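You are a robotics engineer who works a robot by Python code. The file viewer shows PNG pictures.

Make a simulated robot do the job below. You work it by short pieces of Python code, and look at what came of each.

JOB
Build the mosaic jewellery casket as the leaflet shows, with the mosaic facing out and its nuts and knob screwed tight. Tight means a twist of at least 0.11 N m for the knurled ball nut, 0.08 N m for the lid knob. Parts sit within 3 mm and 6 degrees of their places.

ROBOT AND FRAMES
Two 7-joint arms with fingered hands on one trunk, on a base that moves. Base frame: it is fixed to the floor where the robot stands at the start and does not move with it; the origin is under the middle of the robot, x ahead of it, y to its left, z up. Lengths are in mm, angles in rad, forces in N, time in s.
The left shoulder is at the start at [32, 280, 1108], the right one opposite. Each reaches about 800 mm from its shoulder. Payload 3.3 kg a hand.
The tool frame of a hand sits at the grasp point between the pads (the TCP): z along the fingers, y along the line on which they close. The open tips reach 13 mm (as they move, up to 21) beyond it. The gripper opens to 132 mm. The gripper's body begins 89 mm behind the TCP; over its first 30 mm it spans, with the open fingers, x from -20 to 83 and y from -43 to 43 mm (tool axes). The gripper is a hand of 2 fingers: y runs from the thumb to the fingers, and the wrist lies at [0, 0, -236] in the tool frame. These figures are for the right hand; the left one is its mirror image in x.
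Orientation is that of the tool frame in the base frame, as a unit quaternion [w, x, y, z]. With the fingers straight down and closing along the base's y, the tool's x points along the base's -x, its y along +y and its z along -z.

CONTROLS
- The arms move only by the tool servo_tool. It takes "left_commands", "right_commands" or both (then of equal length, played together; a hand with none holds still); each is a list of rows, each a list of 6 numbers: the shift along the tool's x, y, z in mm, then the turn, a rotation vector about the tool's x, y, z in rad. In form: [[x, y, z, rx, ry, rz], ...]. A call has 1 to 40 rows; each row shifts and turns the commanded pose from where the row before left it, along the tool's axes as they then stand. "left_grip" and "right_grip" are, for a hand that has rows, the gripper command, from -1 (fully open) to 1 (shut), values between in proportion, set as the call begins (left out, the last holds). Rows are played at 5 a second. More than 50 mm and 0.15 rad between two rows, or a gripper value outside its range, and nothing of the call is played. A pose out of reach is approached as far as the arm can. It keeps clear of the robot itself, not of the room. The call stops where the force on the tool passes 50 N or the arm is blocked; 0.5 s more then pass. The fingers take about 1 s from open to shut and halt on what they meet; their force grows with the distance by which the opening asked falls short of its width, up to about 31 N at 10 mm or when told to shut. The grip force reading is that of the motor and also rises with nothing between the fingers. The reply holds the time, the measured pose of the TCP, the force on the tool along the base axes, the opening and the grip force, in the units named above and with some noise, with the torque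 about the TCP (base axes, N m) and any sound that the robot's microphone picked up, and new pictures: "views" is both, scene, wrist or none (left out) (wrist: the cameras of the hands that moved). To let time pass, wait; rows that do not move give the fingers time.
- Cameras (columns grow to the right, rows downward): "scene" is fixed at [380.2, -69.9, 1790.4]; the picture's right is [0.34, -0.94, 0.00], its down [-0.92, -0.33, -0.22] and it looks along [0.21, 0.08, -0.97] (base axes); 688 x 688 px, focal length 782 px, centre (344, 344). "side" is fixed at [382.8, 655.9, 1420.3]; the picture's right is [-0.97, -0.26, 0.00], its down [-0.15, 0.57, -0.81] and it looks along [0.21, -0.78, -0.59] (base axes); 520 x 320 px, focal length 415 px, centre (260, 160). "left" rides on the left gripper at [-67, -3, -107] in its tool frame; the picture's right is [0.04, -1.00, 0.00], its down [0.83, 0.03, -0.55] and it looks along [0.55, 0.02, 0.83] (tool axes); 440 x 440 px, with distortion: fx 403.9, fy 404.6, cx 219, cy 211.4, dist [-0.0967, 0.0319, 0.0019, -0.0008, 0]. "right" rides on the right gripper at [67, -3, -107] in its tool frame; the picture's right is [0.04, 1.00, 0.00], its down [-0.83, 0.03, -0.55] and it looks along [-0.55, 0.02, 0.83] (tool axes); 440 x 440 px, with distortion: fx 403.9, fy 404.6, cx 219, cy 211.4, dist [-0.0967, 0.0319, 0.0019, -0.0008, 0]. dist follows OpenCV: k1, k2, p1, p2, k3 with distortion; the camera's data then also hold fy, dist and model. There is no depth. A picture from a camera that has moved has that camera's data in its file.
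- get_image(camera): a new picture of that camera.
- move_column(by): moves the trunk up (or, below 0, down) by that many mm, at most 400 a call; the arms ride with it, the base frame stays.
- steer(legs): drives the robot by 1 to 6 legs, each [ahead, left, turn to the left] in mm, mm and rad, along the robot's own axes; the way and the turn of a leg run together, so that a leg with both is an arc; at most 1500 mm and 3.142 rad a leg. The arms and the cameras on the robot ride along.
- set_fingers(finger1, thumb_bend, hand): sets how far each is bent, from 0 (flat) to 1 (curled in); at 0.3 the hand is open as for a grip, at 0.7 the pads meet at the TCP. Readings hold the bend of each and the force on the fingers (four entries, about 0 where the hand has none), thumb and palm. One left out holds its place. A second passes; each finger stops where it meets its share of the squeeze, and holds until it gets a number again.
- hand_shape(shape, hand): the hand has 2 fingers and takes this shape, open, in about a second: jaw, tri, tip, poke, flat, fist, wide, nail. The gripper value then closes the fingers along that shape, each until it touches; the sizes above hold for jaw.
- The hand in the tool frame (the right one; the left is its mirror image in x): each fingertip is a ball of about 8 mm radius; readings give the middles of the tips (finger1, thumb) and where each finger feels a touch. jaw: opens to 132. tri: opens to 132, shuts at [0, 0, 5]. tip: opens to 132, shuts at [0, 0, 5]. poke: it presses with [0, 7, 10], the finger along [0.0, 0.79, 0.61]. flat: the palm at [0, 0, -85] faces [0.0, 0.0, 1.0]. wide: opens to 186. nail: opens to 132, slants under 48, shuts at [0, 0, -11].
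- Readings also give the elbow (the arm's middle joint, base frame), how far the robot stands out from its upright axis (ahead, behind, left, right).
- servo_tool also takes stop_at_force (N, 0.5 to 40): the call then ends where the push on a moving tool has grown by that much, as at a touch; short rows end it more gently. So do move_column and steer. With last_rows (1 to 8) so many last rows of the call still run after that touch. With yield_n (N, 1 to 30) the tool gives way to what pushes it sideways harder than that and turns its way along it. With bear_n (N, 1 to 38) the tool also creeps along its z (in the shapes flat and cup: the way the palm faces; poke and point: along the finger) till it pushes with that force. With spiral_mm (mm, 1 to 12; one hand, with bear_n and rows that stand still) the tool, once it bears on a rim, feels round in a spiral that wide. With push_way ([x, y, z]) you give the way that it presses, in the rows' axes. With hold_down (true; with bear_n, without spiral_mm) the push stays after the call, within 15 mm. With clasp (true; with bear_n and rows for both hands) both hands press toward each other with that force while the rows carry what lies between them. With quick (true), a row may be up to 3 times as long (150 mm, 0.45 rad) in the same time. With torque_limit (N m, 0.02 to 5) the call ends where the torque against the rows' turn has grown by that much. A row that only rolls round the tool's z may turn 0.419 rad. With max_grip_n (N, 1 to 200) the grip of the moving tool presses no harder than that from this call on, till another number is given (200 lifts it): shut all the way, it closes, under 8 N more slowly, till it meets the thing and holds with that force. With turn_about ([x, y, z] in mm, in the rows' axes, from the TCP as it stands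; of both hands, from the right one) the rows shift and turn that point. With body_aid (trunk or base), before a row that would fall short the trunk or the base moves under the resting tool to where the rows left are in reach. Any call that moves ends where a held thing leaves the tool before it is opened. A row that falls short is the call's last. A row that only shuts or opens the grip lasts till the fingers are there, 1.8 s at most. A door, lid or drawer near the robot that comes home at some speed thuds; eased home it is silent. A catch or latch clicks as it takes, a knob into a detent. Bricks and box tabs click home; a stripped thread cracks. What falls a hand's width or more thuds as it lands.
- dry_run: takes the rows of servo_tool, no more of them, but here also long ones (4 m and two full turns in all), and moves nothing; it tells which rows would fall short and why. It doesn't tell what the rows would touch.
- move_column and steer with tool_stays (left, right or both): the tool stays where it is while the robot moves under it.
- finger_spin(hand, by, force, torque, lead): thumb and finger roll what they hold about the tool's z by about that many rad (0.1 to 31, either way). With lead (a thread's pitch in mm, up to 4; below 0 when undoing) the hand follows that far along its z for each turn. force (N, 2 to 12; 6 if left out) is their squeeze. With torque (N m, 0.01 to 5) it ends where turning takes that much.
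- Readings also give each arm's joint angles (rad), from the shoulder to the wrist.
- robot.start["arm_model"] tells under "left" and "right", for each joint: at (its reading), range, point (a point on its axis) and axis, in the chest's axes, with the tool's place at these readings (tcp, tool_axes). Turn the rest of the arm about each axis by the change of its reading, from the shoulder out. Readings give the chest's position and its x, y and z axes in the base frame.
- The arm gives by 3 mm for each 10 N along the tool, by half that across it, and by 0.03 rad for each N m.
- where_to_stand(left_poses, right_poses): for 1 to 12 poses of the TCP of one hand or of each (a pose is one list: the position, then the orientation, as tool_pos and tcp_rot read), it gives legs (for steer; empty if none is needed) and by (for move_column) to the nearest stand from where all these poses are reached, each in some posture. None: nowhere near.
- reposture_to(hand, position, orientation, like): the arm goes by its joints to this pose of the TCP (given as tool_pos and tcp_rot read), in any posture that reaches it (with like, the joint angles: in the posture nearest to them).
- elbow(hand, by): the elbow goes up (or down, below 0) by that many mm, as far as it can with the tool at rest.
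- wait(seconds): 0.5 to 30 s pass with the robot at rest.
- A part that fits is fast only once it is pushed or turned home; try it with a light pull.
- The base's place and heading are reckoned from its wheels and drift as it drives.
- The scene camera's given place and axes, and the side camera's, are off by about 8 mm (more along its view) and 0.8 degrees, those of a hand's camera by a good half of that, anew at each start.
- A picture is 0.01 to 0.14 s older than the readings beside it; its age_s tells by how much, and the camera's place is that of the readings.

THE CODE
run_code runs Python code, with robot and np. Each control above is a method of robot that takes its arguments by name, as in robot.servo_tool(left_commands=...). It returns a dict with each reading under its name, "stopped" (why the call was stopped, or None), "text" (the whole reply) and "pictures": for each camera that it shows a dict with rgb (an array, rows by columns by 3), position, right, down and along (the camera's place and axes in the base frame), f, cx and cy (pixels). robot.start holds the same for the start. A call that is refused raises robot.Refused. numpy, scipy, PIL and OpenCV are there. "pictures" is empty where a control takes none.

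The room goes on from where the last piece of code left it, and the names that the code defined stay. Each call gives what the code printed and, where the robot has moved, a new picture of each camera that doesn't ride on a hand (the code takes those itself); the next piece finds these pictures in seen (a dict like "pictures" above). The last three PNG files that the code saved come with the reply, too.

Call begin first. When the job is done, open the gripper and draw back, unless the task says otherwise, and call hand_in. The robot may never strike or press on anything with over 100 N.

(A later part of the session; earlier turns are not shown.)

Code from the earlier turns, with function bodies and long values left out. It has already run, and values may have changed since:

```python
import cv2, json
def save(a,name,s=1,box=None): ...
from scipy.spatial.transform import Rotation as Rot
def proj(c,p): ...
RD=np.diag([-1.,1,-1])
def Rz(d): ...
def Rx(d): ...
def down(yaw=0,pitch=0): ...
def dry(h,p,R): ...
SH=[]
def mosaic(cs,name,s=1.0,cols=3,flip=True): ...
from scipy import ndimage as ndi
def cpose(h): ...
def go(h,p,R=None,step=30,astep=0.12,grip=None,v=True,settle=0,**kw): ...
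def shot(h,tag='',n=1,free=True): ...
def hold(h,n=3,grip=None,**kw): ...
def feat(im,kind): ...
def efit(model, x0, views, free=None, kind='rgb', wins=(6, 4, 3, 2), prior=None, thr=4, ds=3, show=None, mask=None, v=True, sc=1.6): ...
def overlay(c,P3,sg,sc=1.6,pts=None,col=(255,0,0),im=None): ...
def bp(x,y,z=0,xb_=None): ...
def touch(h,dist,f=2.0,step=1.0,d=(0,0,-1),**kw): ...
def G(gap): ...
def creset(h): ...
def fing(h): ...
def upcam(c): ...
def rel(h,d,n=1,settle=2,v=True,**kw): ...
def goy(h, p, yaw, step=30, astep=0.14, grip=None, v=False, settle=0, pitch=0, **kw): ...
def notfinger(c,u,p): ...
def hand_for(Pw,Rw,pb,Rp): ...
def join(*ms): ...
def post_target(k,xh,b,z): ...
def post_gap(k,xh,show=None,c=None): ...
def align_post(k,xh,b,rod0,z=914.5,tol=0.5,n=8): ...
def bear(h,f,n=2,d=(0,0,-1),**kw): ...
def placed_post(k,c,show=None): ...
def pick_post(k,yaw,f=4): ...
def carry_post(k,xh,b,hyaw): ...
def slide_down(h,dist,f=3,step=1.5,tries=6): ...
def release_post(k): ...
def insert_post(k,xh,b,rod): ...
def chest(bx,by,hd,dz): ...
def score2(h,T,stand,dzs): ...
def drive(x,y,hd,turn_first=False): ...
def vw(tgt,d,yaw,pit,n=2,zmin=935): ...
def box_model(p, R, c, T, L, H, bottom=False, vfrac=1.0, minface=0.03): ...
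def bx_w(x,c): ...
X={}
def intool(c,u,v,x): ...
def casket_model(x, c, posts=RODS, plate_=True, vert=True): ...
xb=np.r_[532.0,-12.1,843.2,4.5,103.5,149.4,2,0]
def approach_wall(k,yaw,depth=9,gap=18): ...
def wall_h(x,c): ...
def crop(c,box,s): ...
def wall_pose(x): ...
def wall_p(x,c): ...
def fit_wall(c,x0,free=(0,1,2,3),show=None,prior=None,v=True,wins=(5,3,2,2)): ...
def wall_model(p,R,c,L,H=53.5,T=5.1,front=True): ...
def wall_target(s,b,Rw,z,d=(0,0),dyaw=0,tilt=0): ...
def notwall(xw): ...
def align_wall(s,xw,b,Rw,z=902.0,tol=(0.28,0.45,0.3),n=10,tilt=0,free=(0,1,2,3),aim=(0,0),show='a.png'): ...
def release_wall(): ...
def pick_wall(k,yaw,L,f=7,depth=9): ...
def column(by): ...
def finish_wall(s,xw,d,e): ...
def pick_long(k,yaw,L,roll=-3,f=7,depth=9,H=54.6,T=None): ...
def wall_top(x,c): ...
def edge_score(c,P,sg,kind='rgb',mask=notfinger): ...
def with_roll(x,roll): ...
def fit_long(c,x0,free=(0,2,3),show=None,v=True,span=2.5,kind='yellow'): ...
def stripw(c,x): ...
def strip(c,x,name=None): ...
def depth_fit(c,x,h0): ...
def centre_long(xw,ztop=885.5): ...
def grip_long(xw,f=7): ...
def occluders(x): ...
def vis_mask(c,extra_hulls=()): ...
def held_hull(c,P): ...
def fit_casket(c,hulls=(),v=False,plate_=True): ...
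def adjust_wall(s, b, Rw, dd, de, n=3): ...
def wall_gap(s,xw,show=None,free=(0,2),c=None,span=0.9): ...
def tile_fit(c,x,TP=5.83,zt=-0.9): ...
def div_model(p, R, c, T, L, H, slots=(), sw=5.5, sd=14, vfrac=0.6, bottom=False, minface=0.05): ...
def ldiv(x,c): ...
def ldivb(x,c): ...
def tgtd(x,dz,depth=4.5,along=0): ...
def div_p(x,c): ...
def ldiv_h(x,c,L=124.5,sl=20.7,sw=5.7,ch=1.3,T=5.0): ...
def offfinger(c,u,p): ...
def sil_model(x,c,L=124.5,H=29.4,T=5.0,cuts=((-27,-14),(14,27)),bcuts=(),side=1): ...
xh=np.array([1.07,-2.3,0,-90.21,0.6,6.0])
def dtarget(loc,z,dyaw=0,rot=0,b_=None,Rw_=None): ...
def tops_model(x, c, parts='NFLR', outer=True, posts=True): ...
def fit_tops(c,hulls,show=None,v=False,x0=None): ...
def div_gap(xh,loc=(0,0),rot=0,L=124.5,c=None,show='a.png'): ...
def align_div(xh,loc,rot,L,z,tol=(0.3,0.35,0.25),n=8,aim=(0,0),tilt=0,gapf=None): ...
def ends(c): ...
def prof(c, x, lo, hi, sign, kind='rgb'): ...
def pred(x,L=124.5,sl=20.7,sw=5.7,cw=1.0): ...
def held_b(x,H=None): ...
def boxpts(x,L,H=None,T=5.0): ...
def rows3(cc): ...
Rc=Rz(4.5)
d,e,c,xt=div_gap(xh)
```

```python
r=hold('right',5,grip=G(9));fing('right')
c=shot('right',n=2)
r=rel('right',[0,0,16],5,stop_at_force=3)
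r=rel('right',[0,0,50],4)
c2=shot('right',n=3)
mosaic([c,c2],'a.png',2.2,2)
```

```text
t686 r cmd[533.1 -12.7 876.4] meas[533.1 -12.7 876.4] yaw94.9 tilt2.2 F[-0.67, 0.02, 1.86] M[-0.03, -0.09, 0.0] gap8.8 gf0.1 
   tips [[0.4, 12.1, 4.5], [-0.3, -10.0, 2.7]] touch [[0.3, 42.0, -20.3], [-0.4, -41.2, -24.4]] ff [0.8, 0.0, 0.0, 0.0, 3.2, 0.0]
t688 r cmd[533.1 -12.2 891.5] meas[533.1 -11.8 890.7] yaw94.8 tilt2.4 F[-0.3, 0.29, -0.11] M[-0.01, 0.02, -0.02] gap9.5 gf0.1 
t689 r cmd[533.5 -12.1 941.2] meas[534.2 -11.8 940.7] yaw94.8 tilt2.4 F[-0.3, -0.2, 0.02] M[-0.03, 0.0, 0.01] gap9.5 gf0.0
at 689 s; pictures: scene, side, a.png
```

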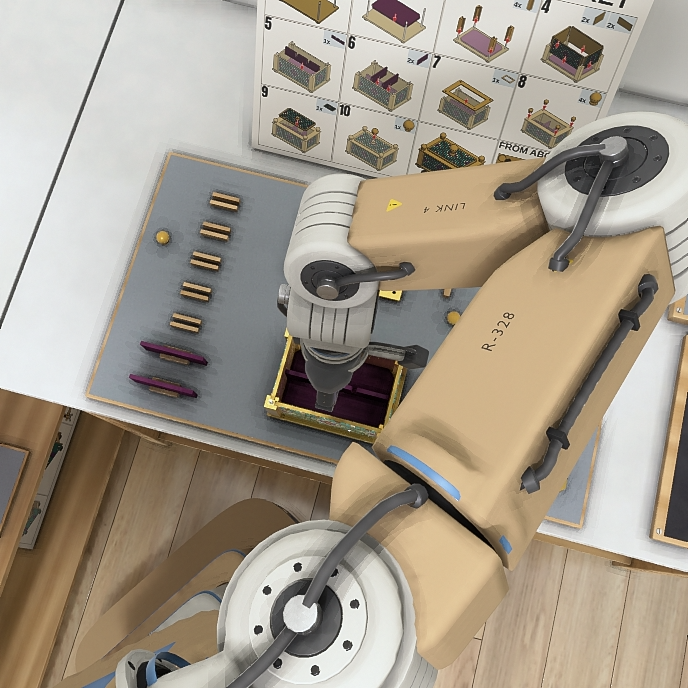

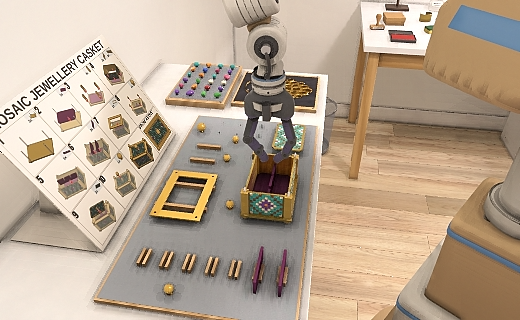

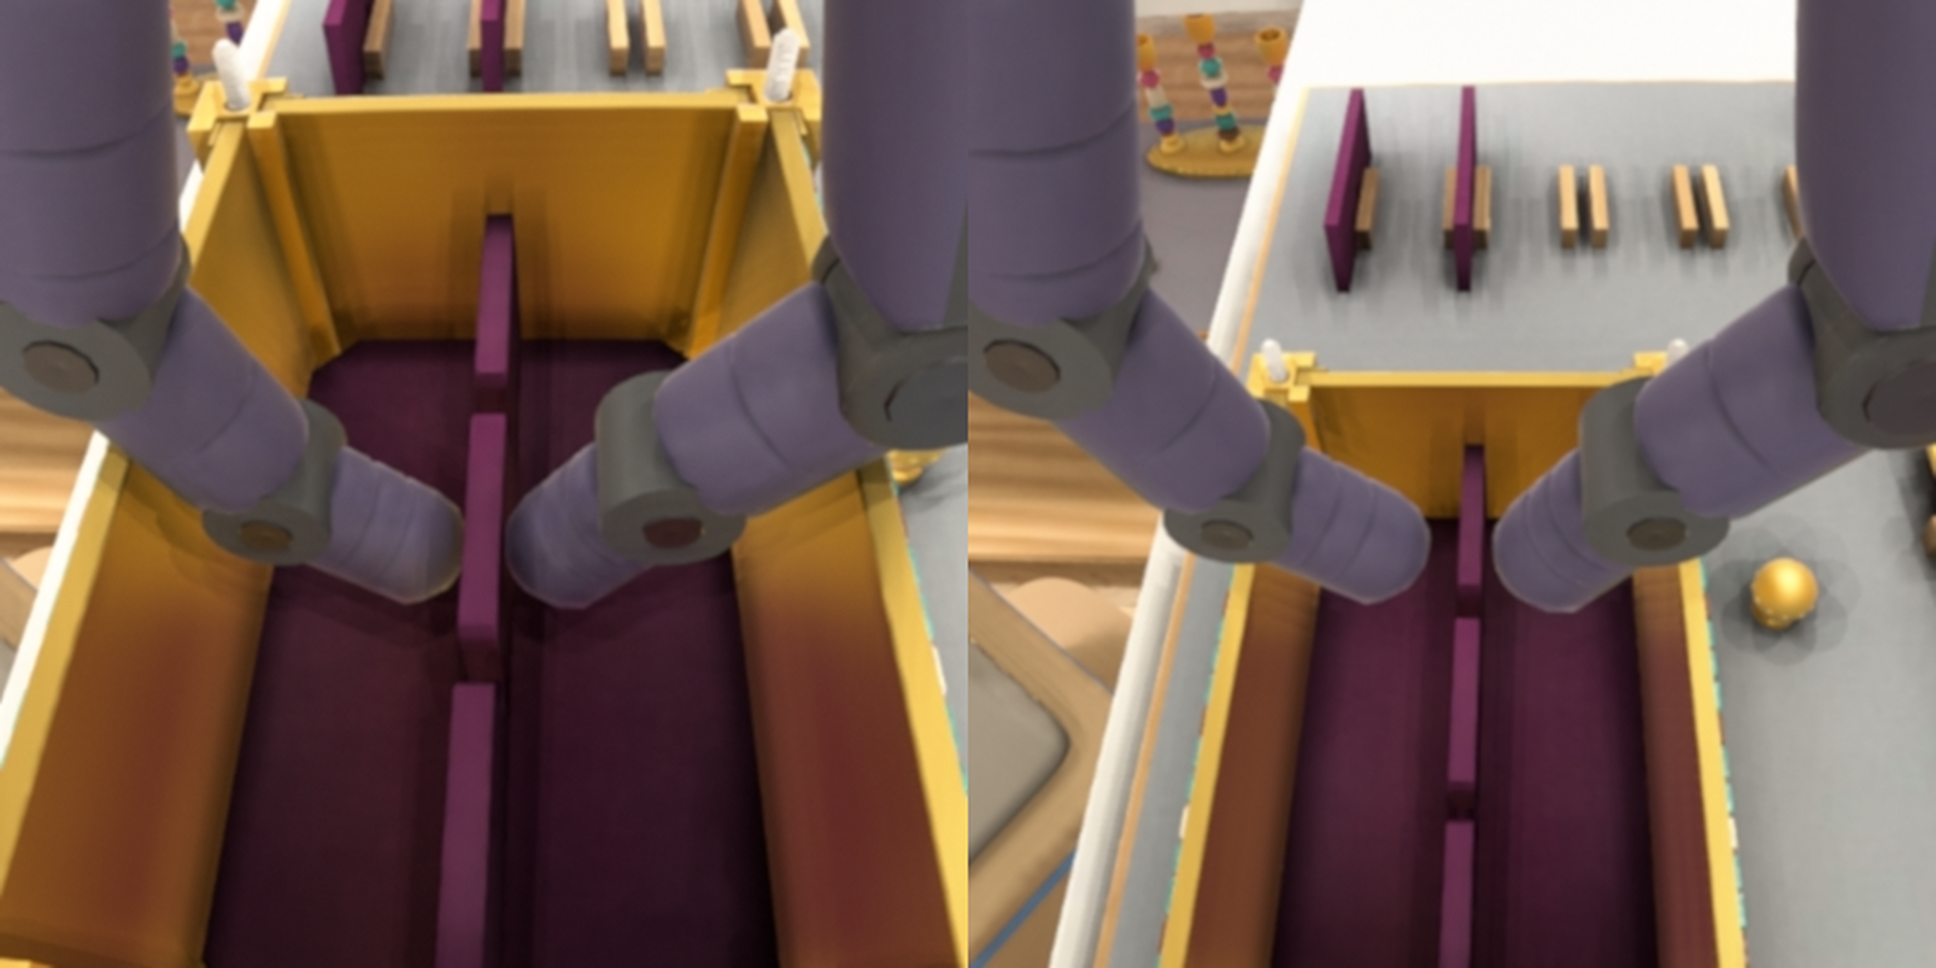

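```python
def top_div(x,c,L=125.0,sl=20.7,sw=5.7,cw=1.0,T=5.0):
    p=bp(x[0],x[1],x[2],XT);R=Rz(XT[3]+x[3]);a=T/2;P=[];sg=[]
    def add(a_,b_):
        P.append(a_);P.append(b_);sg.append((len(P)-2,len(P)-1))
    ys=[-L/2,-sl-sw/2-cw,-sl+sw/2+cw,sl-sw/2-cw,sl+sw/2+cw,L/2]
    for i in(0,2,4):
        add((a,ys[i],0),(a,ys[i+1],0));add((-a,ys[i],0),(-a,ys[i+1],0))
    for y_ in ys[1:5]: add((a,y_,0),(-a,y_,0))
    return np.array(P,float)@R.T+p,sg
def see_inside(c):
    cam=Rz(xb[3]).T@(c['position']-bp(0,0,54.7))
    def m(c_,u,p):
        q=Rz(xb[3]).T@(p-bp(0,0,54.7));t=-q[2]/(cam[2]-q[2]);w=q+t*(cam-q)
        return notfinger(c_,u,p) and (q[2]>0 or(abs(w[0])<39.5 and abs(w[1])<62.5))
    return m
hold('right',3,grip=G(100))
Cv=[shot('right',n=3)]
for yaw,pit,d_ in((95,-20,95),(5,-25,95)):
    cc=vw(bp(0,0,40),d_,yaw,pit,n=3)
    if cc is not None:Cv.append(cc)
ims=[]
for cc in [c2]+Cv:
    XT=fit_tops(cc,[],v=True)
    xl=efit(top_div,[0,0,35.3,0],[cc],free=[0,1,3],wins=(5,3,2,2),ds=1.2,mask=see_inside(cc),thr=1.5,prior=[2,2,1])
    im=overlay(cc,*tops_model(XT,cc,outer=False),sc=2.2,col=(0,255,0));ims.append(overlay(cc,*top_div(xl,cc),sc=2.2,im=im))
mosaic(ims,'a.png',1,2)
```

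```text
t690 r cmd[533.5 -12.1 941.2] meas[534.2 -11.8 940.7] yaw94.9 tilt2.4 F[-0.13, 0.04, -0.12] M[0.02, 0.01, -0.01] gap99.6 gf0.1 
fit [531.626 -12.34  843.4     4.495  54.7  ] n [396] med res 0.16
fit [ 0.035  0.628 35.3    0.029] n [377] med res 0.09
fit [531.588 -12.363 843.4     4.544  54.7  ] n [576] med res 0.17
fit [ 0.053  0.729 35.3   -0.025] n [378] med res 0.07
fit [531.649 -11.622 843.4     4.588  54.7  ] n [701] med res 0.21
fit [ 0.052  1.008 35.3   -0.125] n [316] med res 0.13
fit [532.526 -12.852 843.4     4.789  54.7  ] n [708] med res 0.31
fit [-0.337  1.043 35.3   -0.056] n [317] med res 0.17
at 695 s; pictures: scene, side, a.png
```

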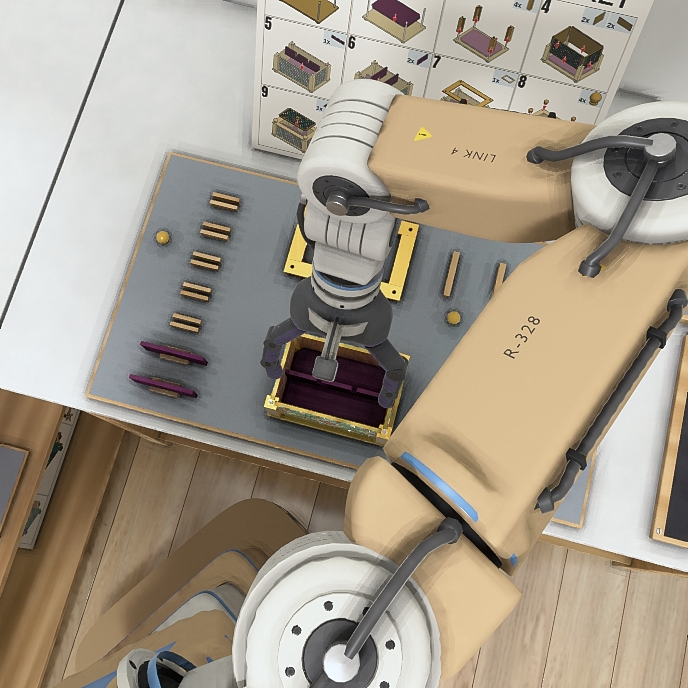

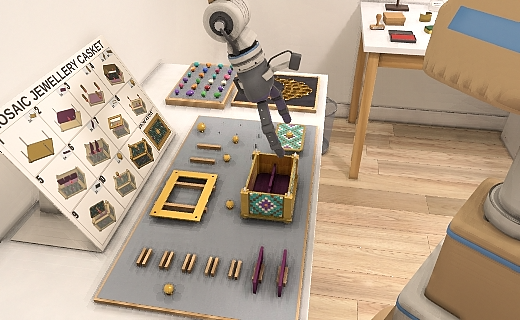

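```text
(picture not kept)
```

```python
p0,_=cpose('right')
def pick_cross(k,roll=-3,off=14,depth=4.5):
    x=X[k].copy();x[2]=860.8;x[4]=5.0;x[5]=79.0;x[6]=30
    goy('right',[x[0],x[1]+off,x[2]+90],94.6,grip=G(18))
    Rwh=Rx(roll)@Rz(x[3]-94.6)
    def tg(x,dz): return hand_for(x[:3]+[0,0,dz-depth]+Rz(x[3])@[0,off,0],Rz(x[3]),np.array([0,0.8,-5]),Rwh)
    go('right',*tg(x,45),step=15,settle=2,v=False);c=shot('right',n=2)
    y=efit(bx_w,x,[c],free=[0,1,3],wins=(5,3,2,2),ds=1.5,mask=notfinger,thr=2)
    go('right',*tg(x,22),step=15,settle=2,v=False);c=shot('right',n=2)
    y2=efit(bx_w,x,[c],free=[0,1,3],wins=(5,3,2,2),ds=1.5,mask=notfinger,thr=2)
    x[:2]=(x[:2]+y[:2]+y2[:2])/3
    r=go('right',*tg(x,0),step=4,settle=2,stop_at_force=3);fing('right')
    return x,shot('right',n=3)
go('right',[p0[0],p0[1],max(p0[2],960)],down(5,0),v=False)
xw,c0=pick_cross('d1')
def cross_top(x,c,L=79.0,T=5.0):
    p,R=wall_pose(x);P=np.array([(T/2,L/2,0),(-T/2,L/2,0),(-T/2,-L/2,0),(T/2,-L/2,0)])
    return P@R.T+p,[(0,1),(1,2),(2,3),(3,0)]
print('top in tool',RD@c0['Rt'].T@(xw[:3]-c0['tcp']))
a0=efit(cross_top,[0.8,-3,0,-90.1,-14,5],[upcam(c0)],free=[0,3,4,5],wins=(5,3,2,2),ds=1.0,mask=notfinger,thr=2,prior=[2,3,2,2],show='a.png',sc=2.4)
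```

```text
fit [506.613 191.81  860.8     4.404   5.     79.     30.   ] n [264] med res 0.15
fit [506.824 191.065 860.8     4.463   5.     79.     30.   ] n [302] med res 0.18
t703 r cmd[506.8 205.4 861.2] meas[506.6 205.7 860.7] yaw94.7 tilt3.0 F[-0.12, -0.16, 0.32] M[-0.02, -0.03, 0.0] gap17.7 gf0.0 
   tips [[0.1, 17.2, 4.7], [0.5, -16.7, 4.7]] touch None ff [0.0, 0.0, 0.0, 0.0, 0.1, 0.0]
top in tool [-14.303   0.915  -0.079]
fit [  0.928  -3.      0.    -90.134 -13.867   4.529] n [522] med res 0.22
at 703 s; pictures: scene, side, a.png
```

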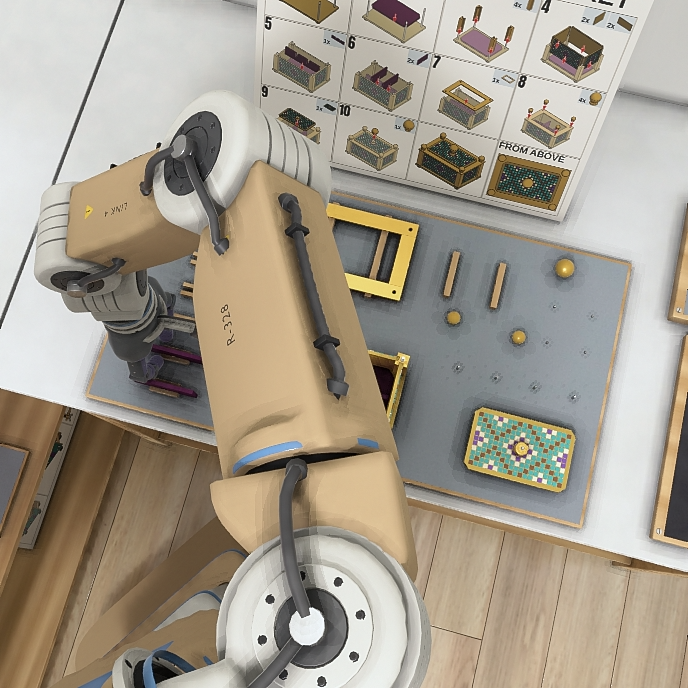

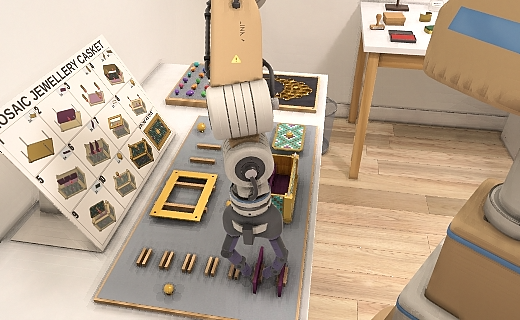

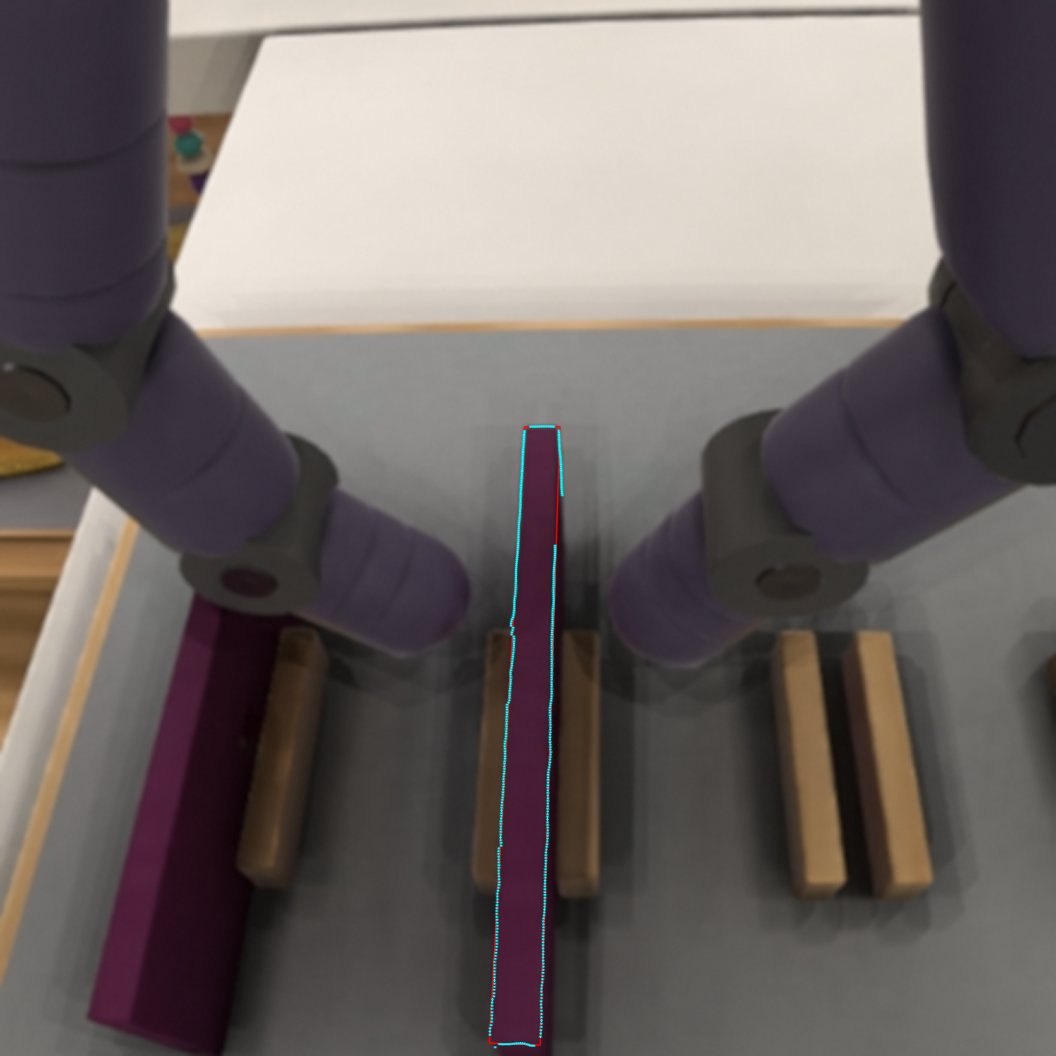

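```python
r=hold('right',6,grip=1,max_grip_n=7);fing('right')
c1=shot('right',n=3)
r=rel('right',[0,0,16],8,stop_at_force=4,v=False)
r=rel('right',[0,0,74],4);fing('right')
c3=shot('right',n=3)
def cross_ends(x,c,L=79.0,T=5.0):
    p,R=wall_pose(x);P=np.array([(T/2,L/2,0),(-T/2,L/2,0),(-T/2,-L/2,0),(T/2,-L/2,0)])
    return P@R.T+p,[(0,1),(2,3)]
def cross_sil(x,c): return sil_model(x,c,L=79,H=30,cuts=(),bcuts=((-6,6),),side=1)
def rows2(cc,x):
    u=upcam(cc);p,R=wall_pose(x);out=[]
    for y_,sg,kind in((-39.5,1,'r'),(39.5,1,'rgb')):
        uv=proj(u,p+R[:,1]*y_);rows=np.arange(max(0.5,uv[1]-9),uv[1]+9,0.25)
        g=cc['rgb'].astype(np.float32);g=g[...,0] if kind=='r' else g[...,1]
        v=np.mean([ndi.map_coordinates(g,[rows,rows*0+uv[0]+e],order=1) for e in np.arange(-3,3.1,1)],0)
        d=sg*np.gradient(ndi.gaussian_filter1d(v,3));out+=[float(rows[np.argmax(d)]),round(float(uv[1]),1)]
    return out
for cc in(c0,c1,c3):
    a=efit(cross_sil,a0+[0.3,0,0,0,0,0],[upcam(cc)],free=[0,1,3],kind='rgb',wins=(4,3,2,2),ds=1.2,mask=offfinger,thr=2,prior=[2,3,3],show='a.png',sc=2.4)
    print(rows2(cc,a))
save(np.hstack([cv2.resize(cc['rgb'][0:280,180:270],None,fx=4,fy=4,interpolation=cv2.INTER_CUBIC) for cc in(c0,c1,c3)]).astype(np.float32).__pow__(0.7).__mul__(255**0.3).astype(np.uint8),'b.png')
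```

```text
t705 r cmd[506.8 205.4 861.2] meas[506.6 205.7 860.7] yaw94.6 tilt3.0 F[0.08, 0.05, 0.17] M[0.01, -0.03, -0.01] gap2.2 gf6.9 
   tips [[-0.5, 7.9, 5.1], [0.2, -8.7, 4.5]] touch [[0.5, 3.4, 5.7], [-0.2, -1.6, 5.0]] ff [6.5, 0.0, 0.1, 0.1, 6.3, 0.0]
t709 r cmd[506.8 205.4 951. ] meas[506.3 204.9 950.7] yaw94.6 tilt3.0 F[0.27, -0.53, 0.29] M[-0.04, 0.01, 0.02] gap2.2 gf7.2 
   tips [[-0.5, 7.9, 5.1], [0.2, -8.7, 4.5]] touch [[0.3, 3.2, 4.7], [-0.4, -2.0, 4.5]] ff [6.5, 0.1, 0.0, 0.1, 6.4, 0.0]
fit [  0.915  -3.025   0.    -90.093 -13.867   4.529] n [255] med res 0.16
[4.5, 4.5, 261.9313009871043, 261.7]
fit [  0.915  -2.864   0.    -90.1   -13.867   4.529] n [245] med res 0.35
[3.75, 4.5, 263.6812421018789, 261.7]
fit [  0.886  -2.341   0.    -90.05  -13.867   4.529] n [261] med res 0.12
[4.25, 4.4, 263.42820774622726, 261.7]
at 709 s; pictures: scene, side, a.png, b.png
```

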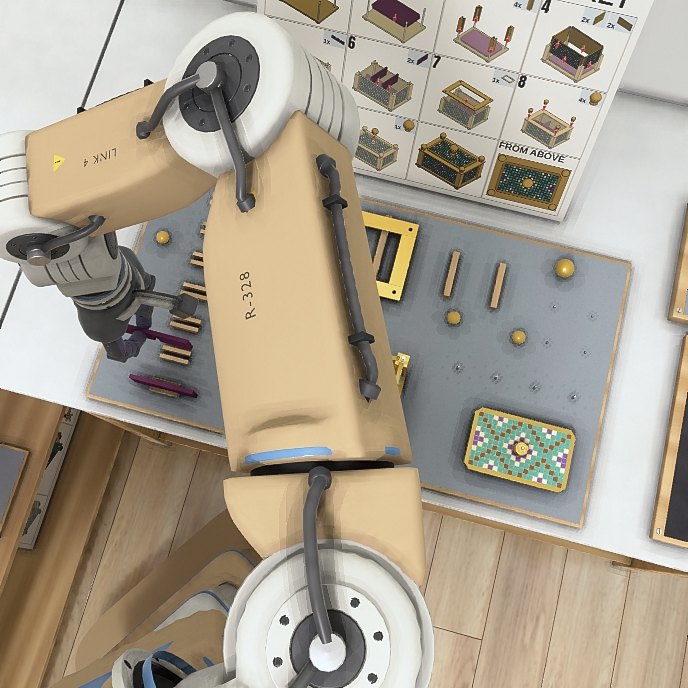

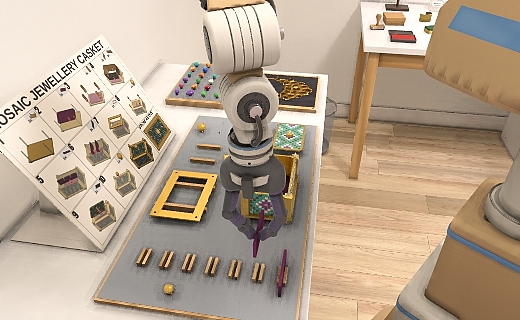

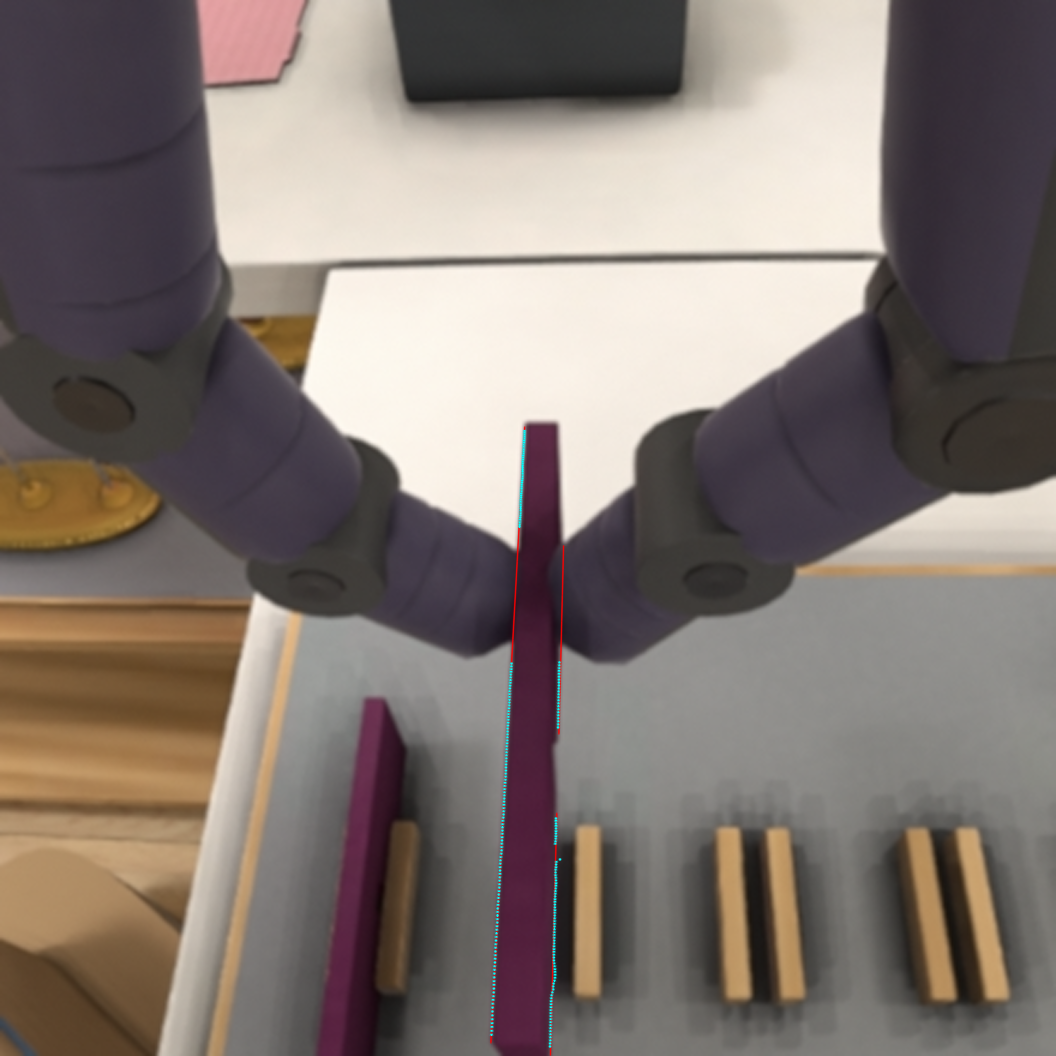

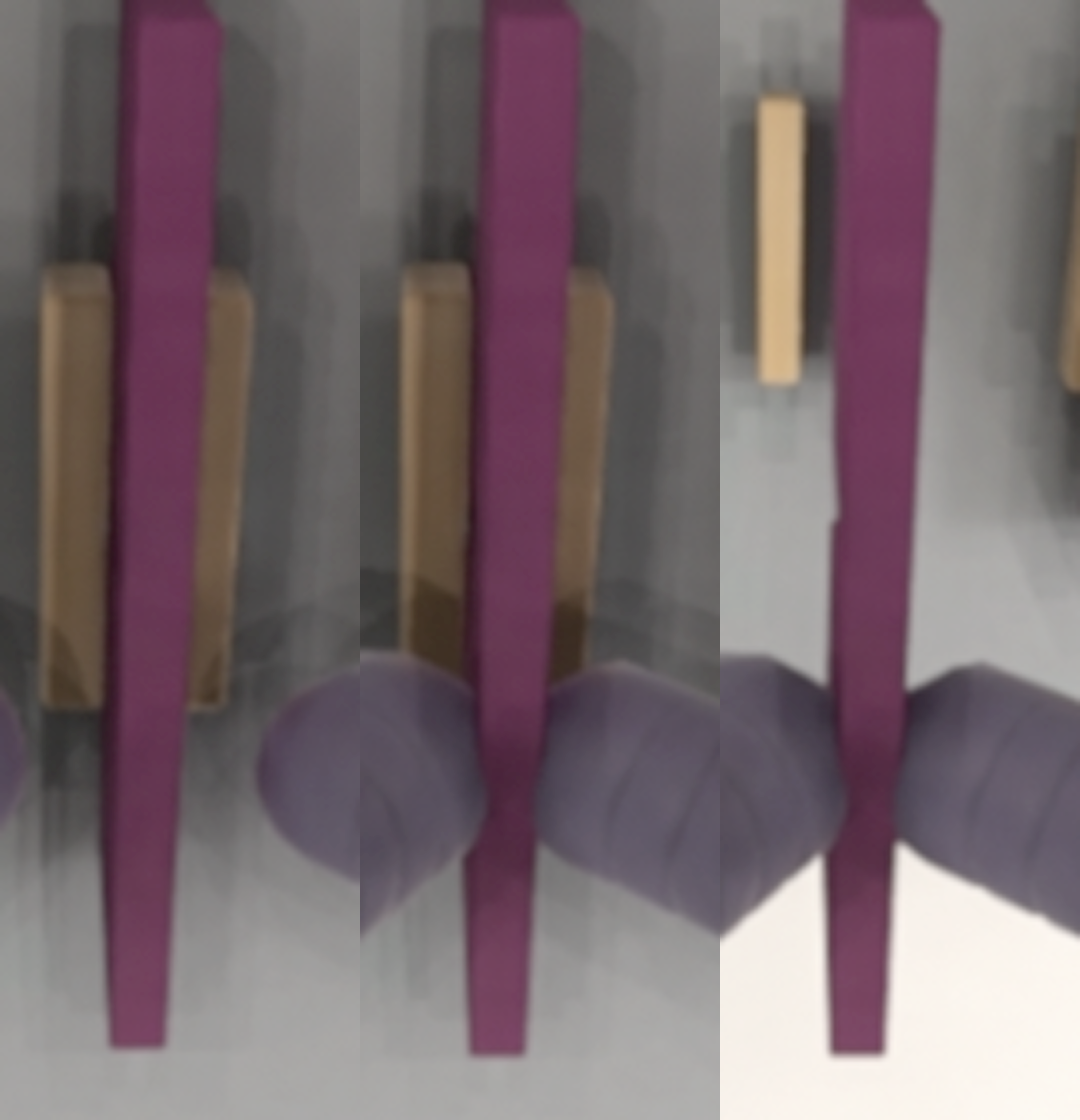

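```python
xh=np.array([0.89,-2.35,0,-90.05,-14.0,5.2]);b,Rw=held_b(xh)
LOC=(0.0,21.6)
p,R=dtarget(LOC,922,rot=-90);print(dry('right',p,R)[:100])
r=go('right',p,R,step=20,astep=0.12)
p,R=dtarget(LOC,902,rot=-90);r=go('right',p,R,step=4,settle=2,stop_at_force=3)
d,e=align_div(xh,LOC,-90,79,901.0,tol=(0.5,0.35,0.3),n=10)
print(rows2(SH[-1],xh))
```

```text
every row is in reach
right fingertips at the last pose, as now bent (base frame): [[544.0, 17.0, 94
t712 r cmd[544.5   9.1 951.9] meas[544.3  10.  952.5] yaw4.6 tilt2.3 F[0.5, -0.6, -0.4] M[-0.02, 0.01, 0.02] gap2.2 gf6.8 
t714 r cmd[544.5   8.9 931.8] meas[544.5   8.3 931.8] yaw4.4 tilt2.2 F[0.04, -0.36, -0.03] M[0.02, 0.0, 0.0] gap2.2 gf6.7 
casket [532.719 -11.485 843.4     4.41 ]  bottom rel [ 1.595 -0.718  3.903] tilt, roll, yaw [ 0.042 -0.187 -0.065]
casket [532.049 -11.506 843.4     4.222]  bottom rel [ 1.535 -0.435  3.148] tilt, roll, yaw [ 0.002 -0.125  0.074]
casket [533.062 -11.55  843.4     4.422]  bottom rel [ 0.584 -0.466  2.953] tilt, roll, yaw [ 0.009 -0.22  -0.078]
casket [533.132 -11.51  843.4     4.403]  bottom rel [ 0.563 -0.431  2.955] tilt, roll, yaw [ 0.014 -0.219 -0.064]
casket [532.022 -11.041 843.4     4.515]  bottom rel [0.581 0.087 3.582] tilt, roll, yaw [-0.061 -0.143 -0.091]
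casket [531.993 -11.019 843.4     4.514]  bottom rel [0.577 0.032 3.58 ] tilt, roll, yaw [-0.065 -0.149 -0.08 ]
casket [531.799 -11.072 843.4     4.439]  bottom rel [0.472 0.548 3.854] tilt, roll, yaw [-0.061 -0.148 -0.01 ]
casket [532.106 -12.374 843.4     4.49 ]  bottom rel [-0.497  0.658  3.376] tilt, roll, yaw [ 0.054 -0.196 -0.117]
casket [532.105 -12.408 843.4     4.478]  bottom rel [-0.502  0.703  3.376] tilt, roll, yaw [ 0.054 -0.195 -0.117]
casket [532.009 -12.462 843.4     4.505]  bottom rel [-1.596  0.006  3.342] tilt, roll, yaw [-0.076 -0.211 -0.008]
[4.0, 4.2, 270.93735299018067, 262.7]
at 722 s; pictures: scene, side, a.png
```

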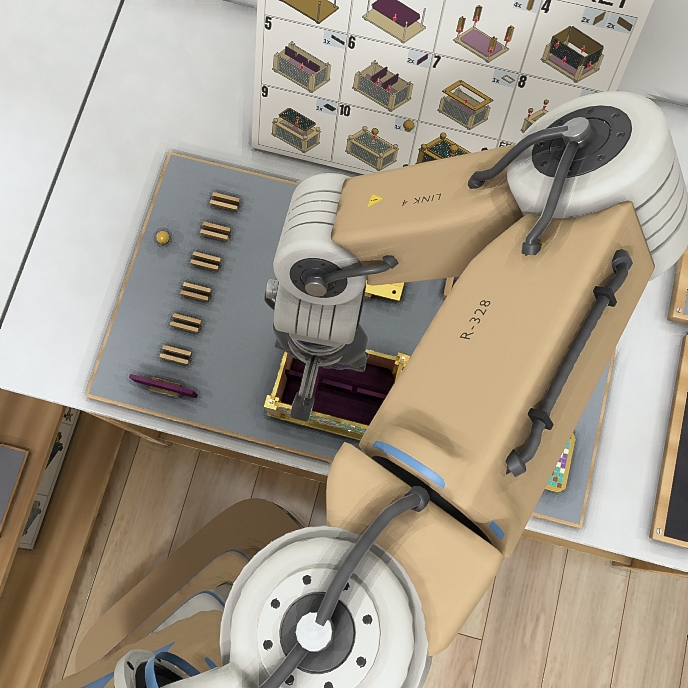

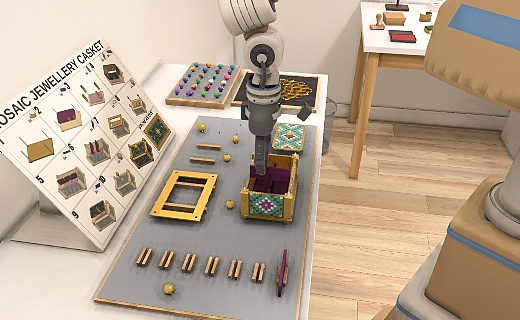

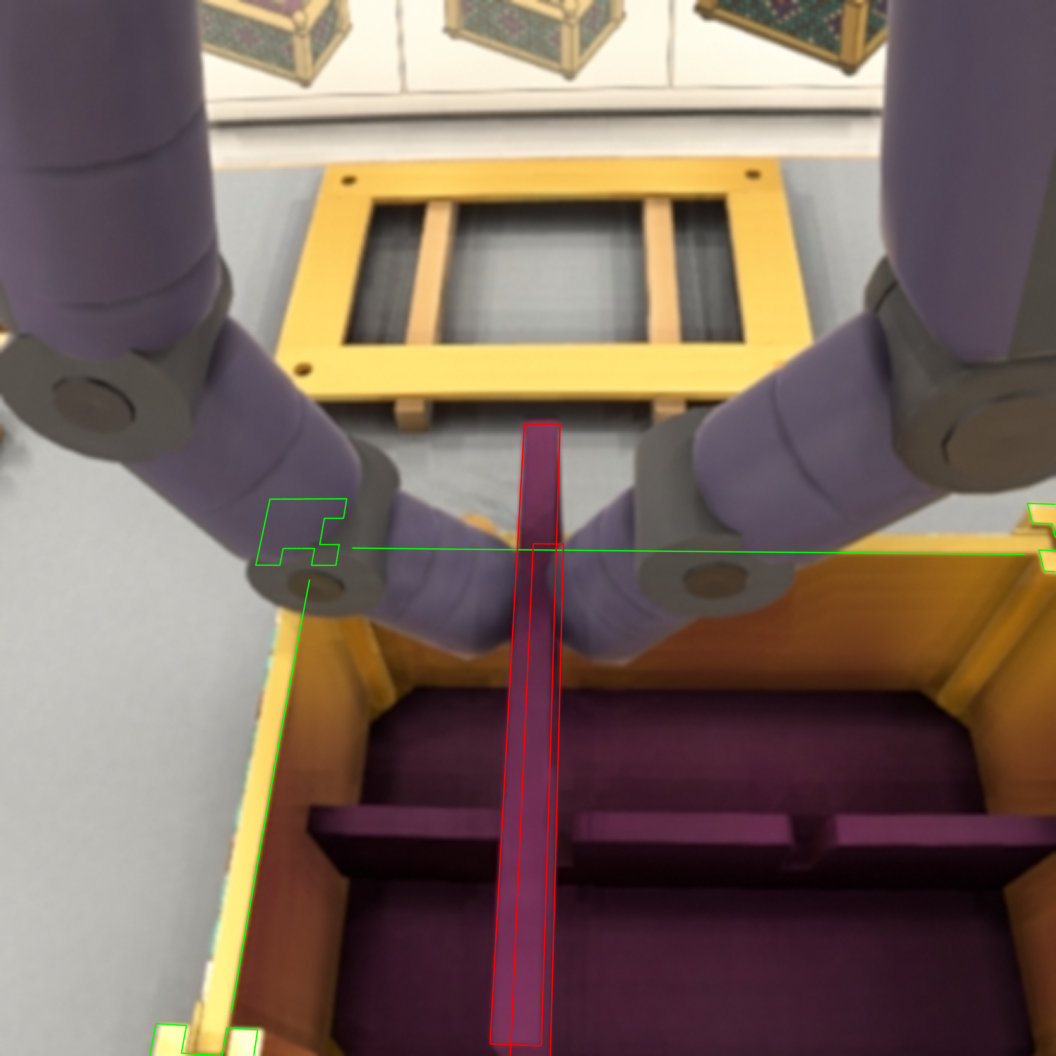

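```python
def rows2(cc,x,w=6):
    u=upcam(cc);p,R=wall_pose(x);out=[]
    for y_,sg in((-39.5,1),(39.5,-1)):
        uv=proj(u,p+R[:,1]*y_);rows=np.arange(max(0.5,uv[1]-w),uv[1]+w,0.25)
        g=cc['rgb'].astype(np.float32)[...,0] if sg>0 else feat(cc['rgb'],'purple')[...,0]
        v=np.mean([ndi.map_coordinates(g,[rows,rows*0+uv[0]+e],order=1) for e in np.arange(-3,3.1,1)],0)
        d=sg*np.gradient(ndi.gaussian_filter1d(v,3));out+=[round(float(rows[np.argmax(d)]-uv[1]),2)]
    return out
d,e=align_div(xh,LOC,-90,79,901.0,tol=(1.2,0.35,0.35),n=6)
print(rows2(SH[-1],xh))
r=bear('right',2.0,13);fing('right')
d,e,c,xt=div_gap(xh,LOC,-90,79);print(rows2(c,xh))
```

```text
casket [532.931 -12.397 843.4     4.481]  bottom rel [-1.219 -0.247  2.694] tilt, roll, yaw [-0.04  -0.168 -0.111]
casket [532.452 -12.254 843.4     4.404]  bottom rel [0.501 0.339 2.728] tilt, roll, yaw [-0.072 -0.145 -0.053]
[-0.16, 2.0]
t726 r cmd[544.9   9.9 923.6] meas[544.9   9.9 923.6] yaw4.5 tilt2.2 F[0.0, -0.03, -0.05] M[0.0, 0.0, -0.02] gap2.3 gf6.8 
   tips [[0.1, 8.3, 4.9], [0.2, -8.7, 4.5]] touch [[0.4, 3.6, 5.6], [-0.6, -3.0, 3.6]] ff [6.7, 0.1, 0.0, 0.0, 6.5, 0.0]
casket [532.754 -10.972 843.4     4.664]  bottom rel [ 0.737 -0.159 -4.304] tilt, roll, yaw [ 0.009 -0.125 -0.249]
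[-0.41, 1.25]
at 726 s; pictures: scene, side, a.png
```

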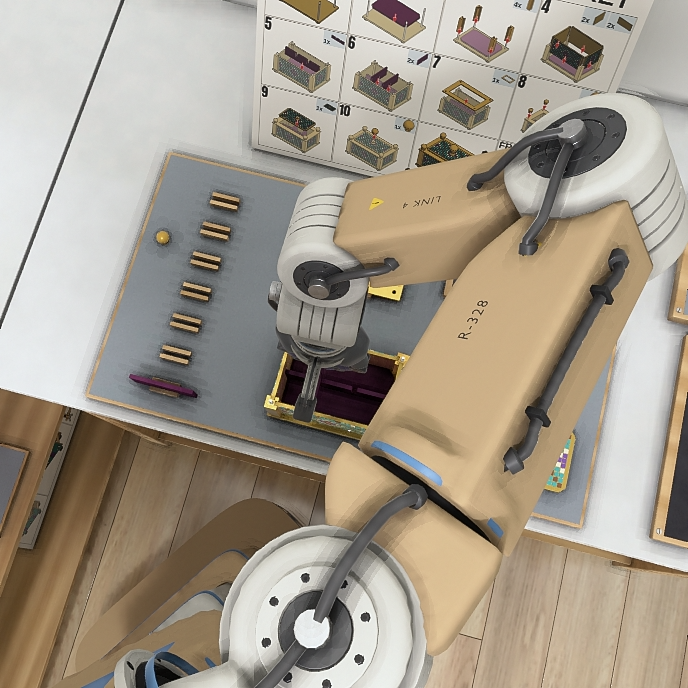

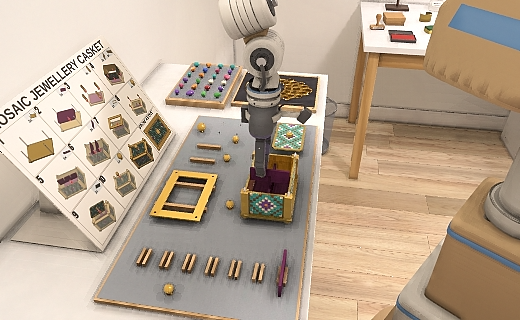

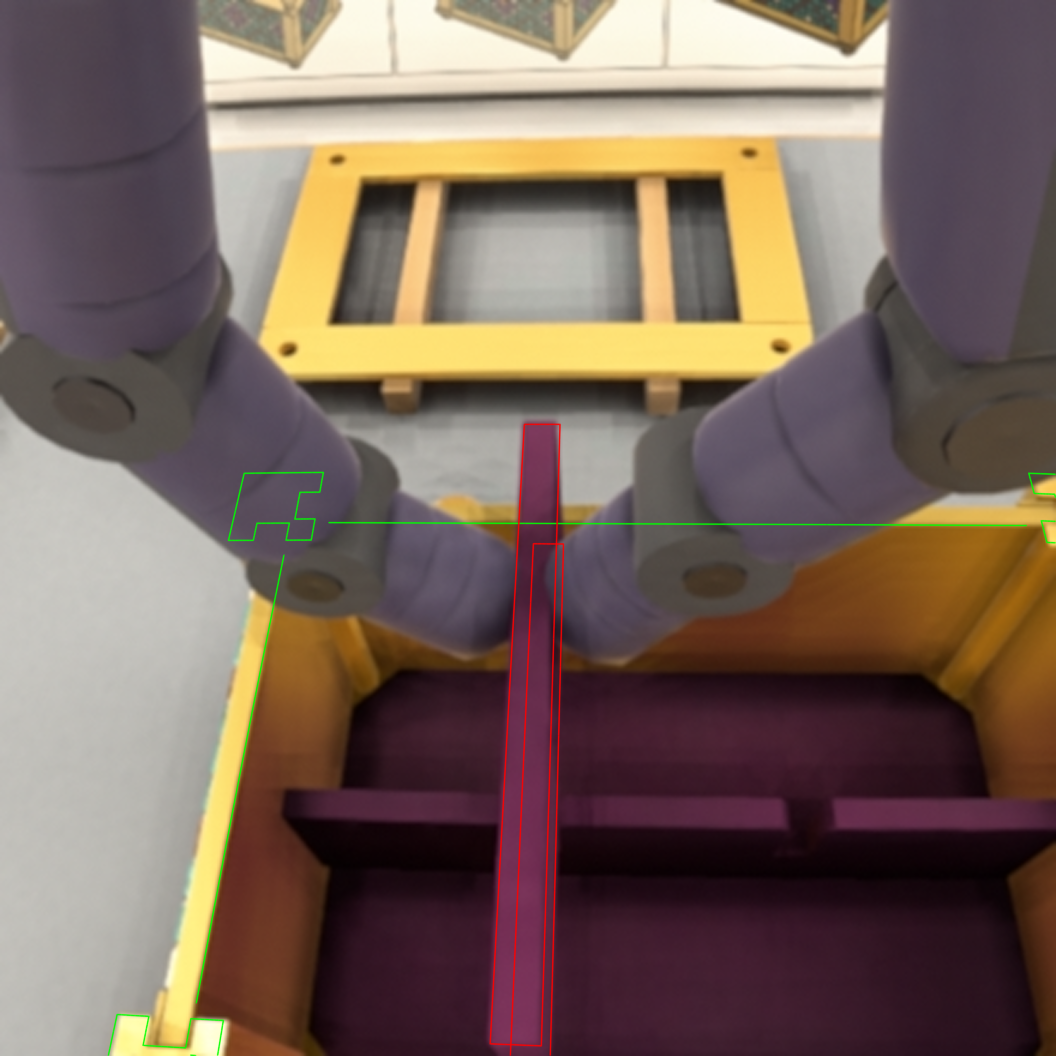

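```python
def slot_gap(xh,loc,rot,L,c=None,show='a.png'):
    # held cross divider against the long divider's slot, both from one picture
    global XT
    c=c or shot('right',n=3);b,Rw=held_b(xh);hl=held_hull(c,boxpts(xh,L))
    XT=fit_tops(c,[hl]);si=see_inside(c)
    xl=efit(top_div,XL,[c],free=[0,1],wins=(5,3,2,2),ds=0.8,mask=lambda c_,u,p:si(c_,u,p) and cv2.pointPolygonTest(hl,(float(u[0]),float(u[1])),True)<-3,thr=1.5,prior=[1,1],v=False)
    Ru=c['Rt']@RD;pw=c['tcp']+Ru@b;Rc=Rz(XT[3]+rot);sl=np.sign(loc[1])*20.7
    d=Rc.T@(pw-bp(xl[0],xl[1]+sl,XT[4],XT));e=Rot.from_matrix(Rc.T@Ru@Rw).as_euler('xyz',degrees=True)
    print('long',xl[:2],' bottom rel',d,'tilt, roll, yaw',e,'ends',rows2(c,xh))
    if show:
        im=overlay(c,*tops_model(XT,c,outer=False),sc=2.4,col=(0,255,0));im=overlay(c,*top_div(xl,c),sc=2.4,col=(0,255,255),im=im)
        save(overlay(upcam(c),boxpts(xh,L),[(0,2),(4,6),(0,4),(2,6),(1,3),(5,7),(1,5),(3,7)],sc=2.4,im=im),show)
    return d,e,c,XT
XL=np.array([0,0.9,35.3,0])
def nudge_until(gapf,args,rot,tol=(0.35,0.45),n=8,gain=0.6,aim=(0,0)):
    Rc=Rz(xb[3]+rot)
    for i in range(n+1):
        d,e,c,xt=gapf(*args);err=d[:2]-aim
        if (abs(err[0])<tol[0] and abs(err[1])<tol[1]) or i==n:break
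        r=rel('right',Rc@[-err[0]*gain,-err[1]*gain,0.5*(-1)**i],1,stop_at_force=3,v=False)
        if r['stopped']:break
    return d,e
r=rel('right',Rz(4.5-90)@[-0.5,0.1,-11.5],6,stop_at_force=3,v=False)
d,e=nudge_until(slot_gap,(xh,LOC,-90,79),-90)
r=bear('right',2.0,13);fing('right')
d,e,c,xt=slot_gap(xh,LOC,-90,79)
```

```text
long [-1.265  0.243]  bottom rel [ -0.593   1.177 -16.109] tilt, roll, yaw [-0.087 -0.156 -0.494] ends [-1.16, 0.75]
long [-0.943 -0.288]  bottom rel [  0.019   0.331 -14.752] tilt, roll, yaw [-0.018 -0.149 -0.407] ends [-1.16, 1.0]
t731 r cmd[544.4   8.4 905.2] meas[544.4   8.4 905.2] yaw4.4 tilt2.2 F[0.09, 0.01, -0.14] M[0.01, -0.01, -0.01] gap2.3 gf6.9 
   tips [[0.1, 8.3, 4.9], [0.2, -8.7, 4.5]] touch [[-0.6, 3.0, 5.3], [-0.5, -1.5, 3.3]] ff [6.6, 0.1, 0.0, 0.0, 6.5, 0.1]
long [-0.837 -0.025]  bottom rel [  0.58    0.151 -22.608] tilt, roll, yaw [-0.075 -0.065 -0.372] ends [-1.16, 1.25]
at 731 s; pictures: scene, side, a.png
```

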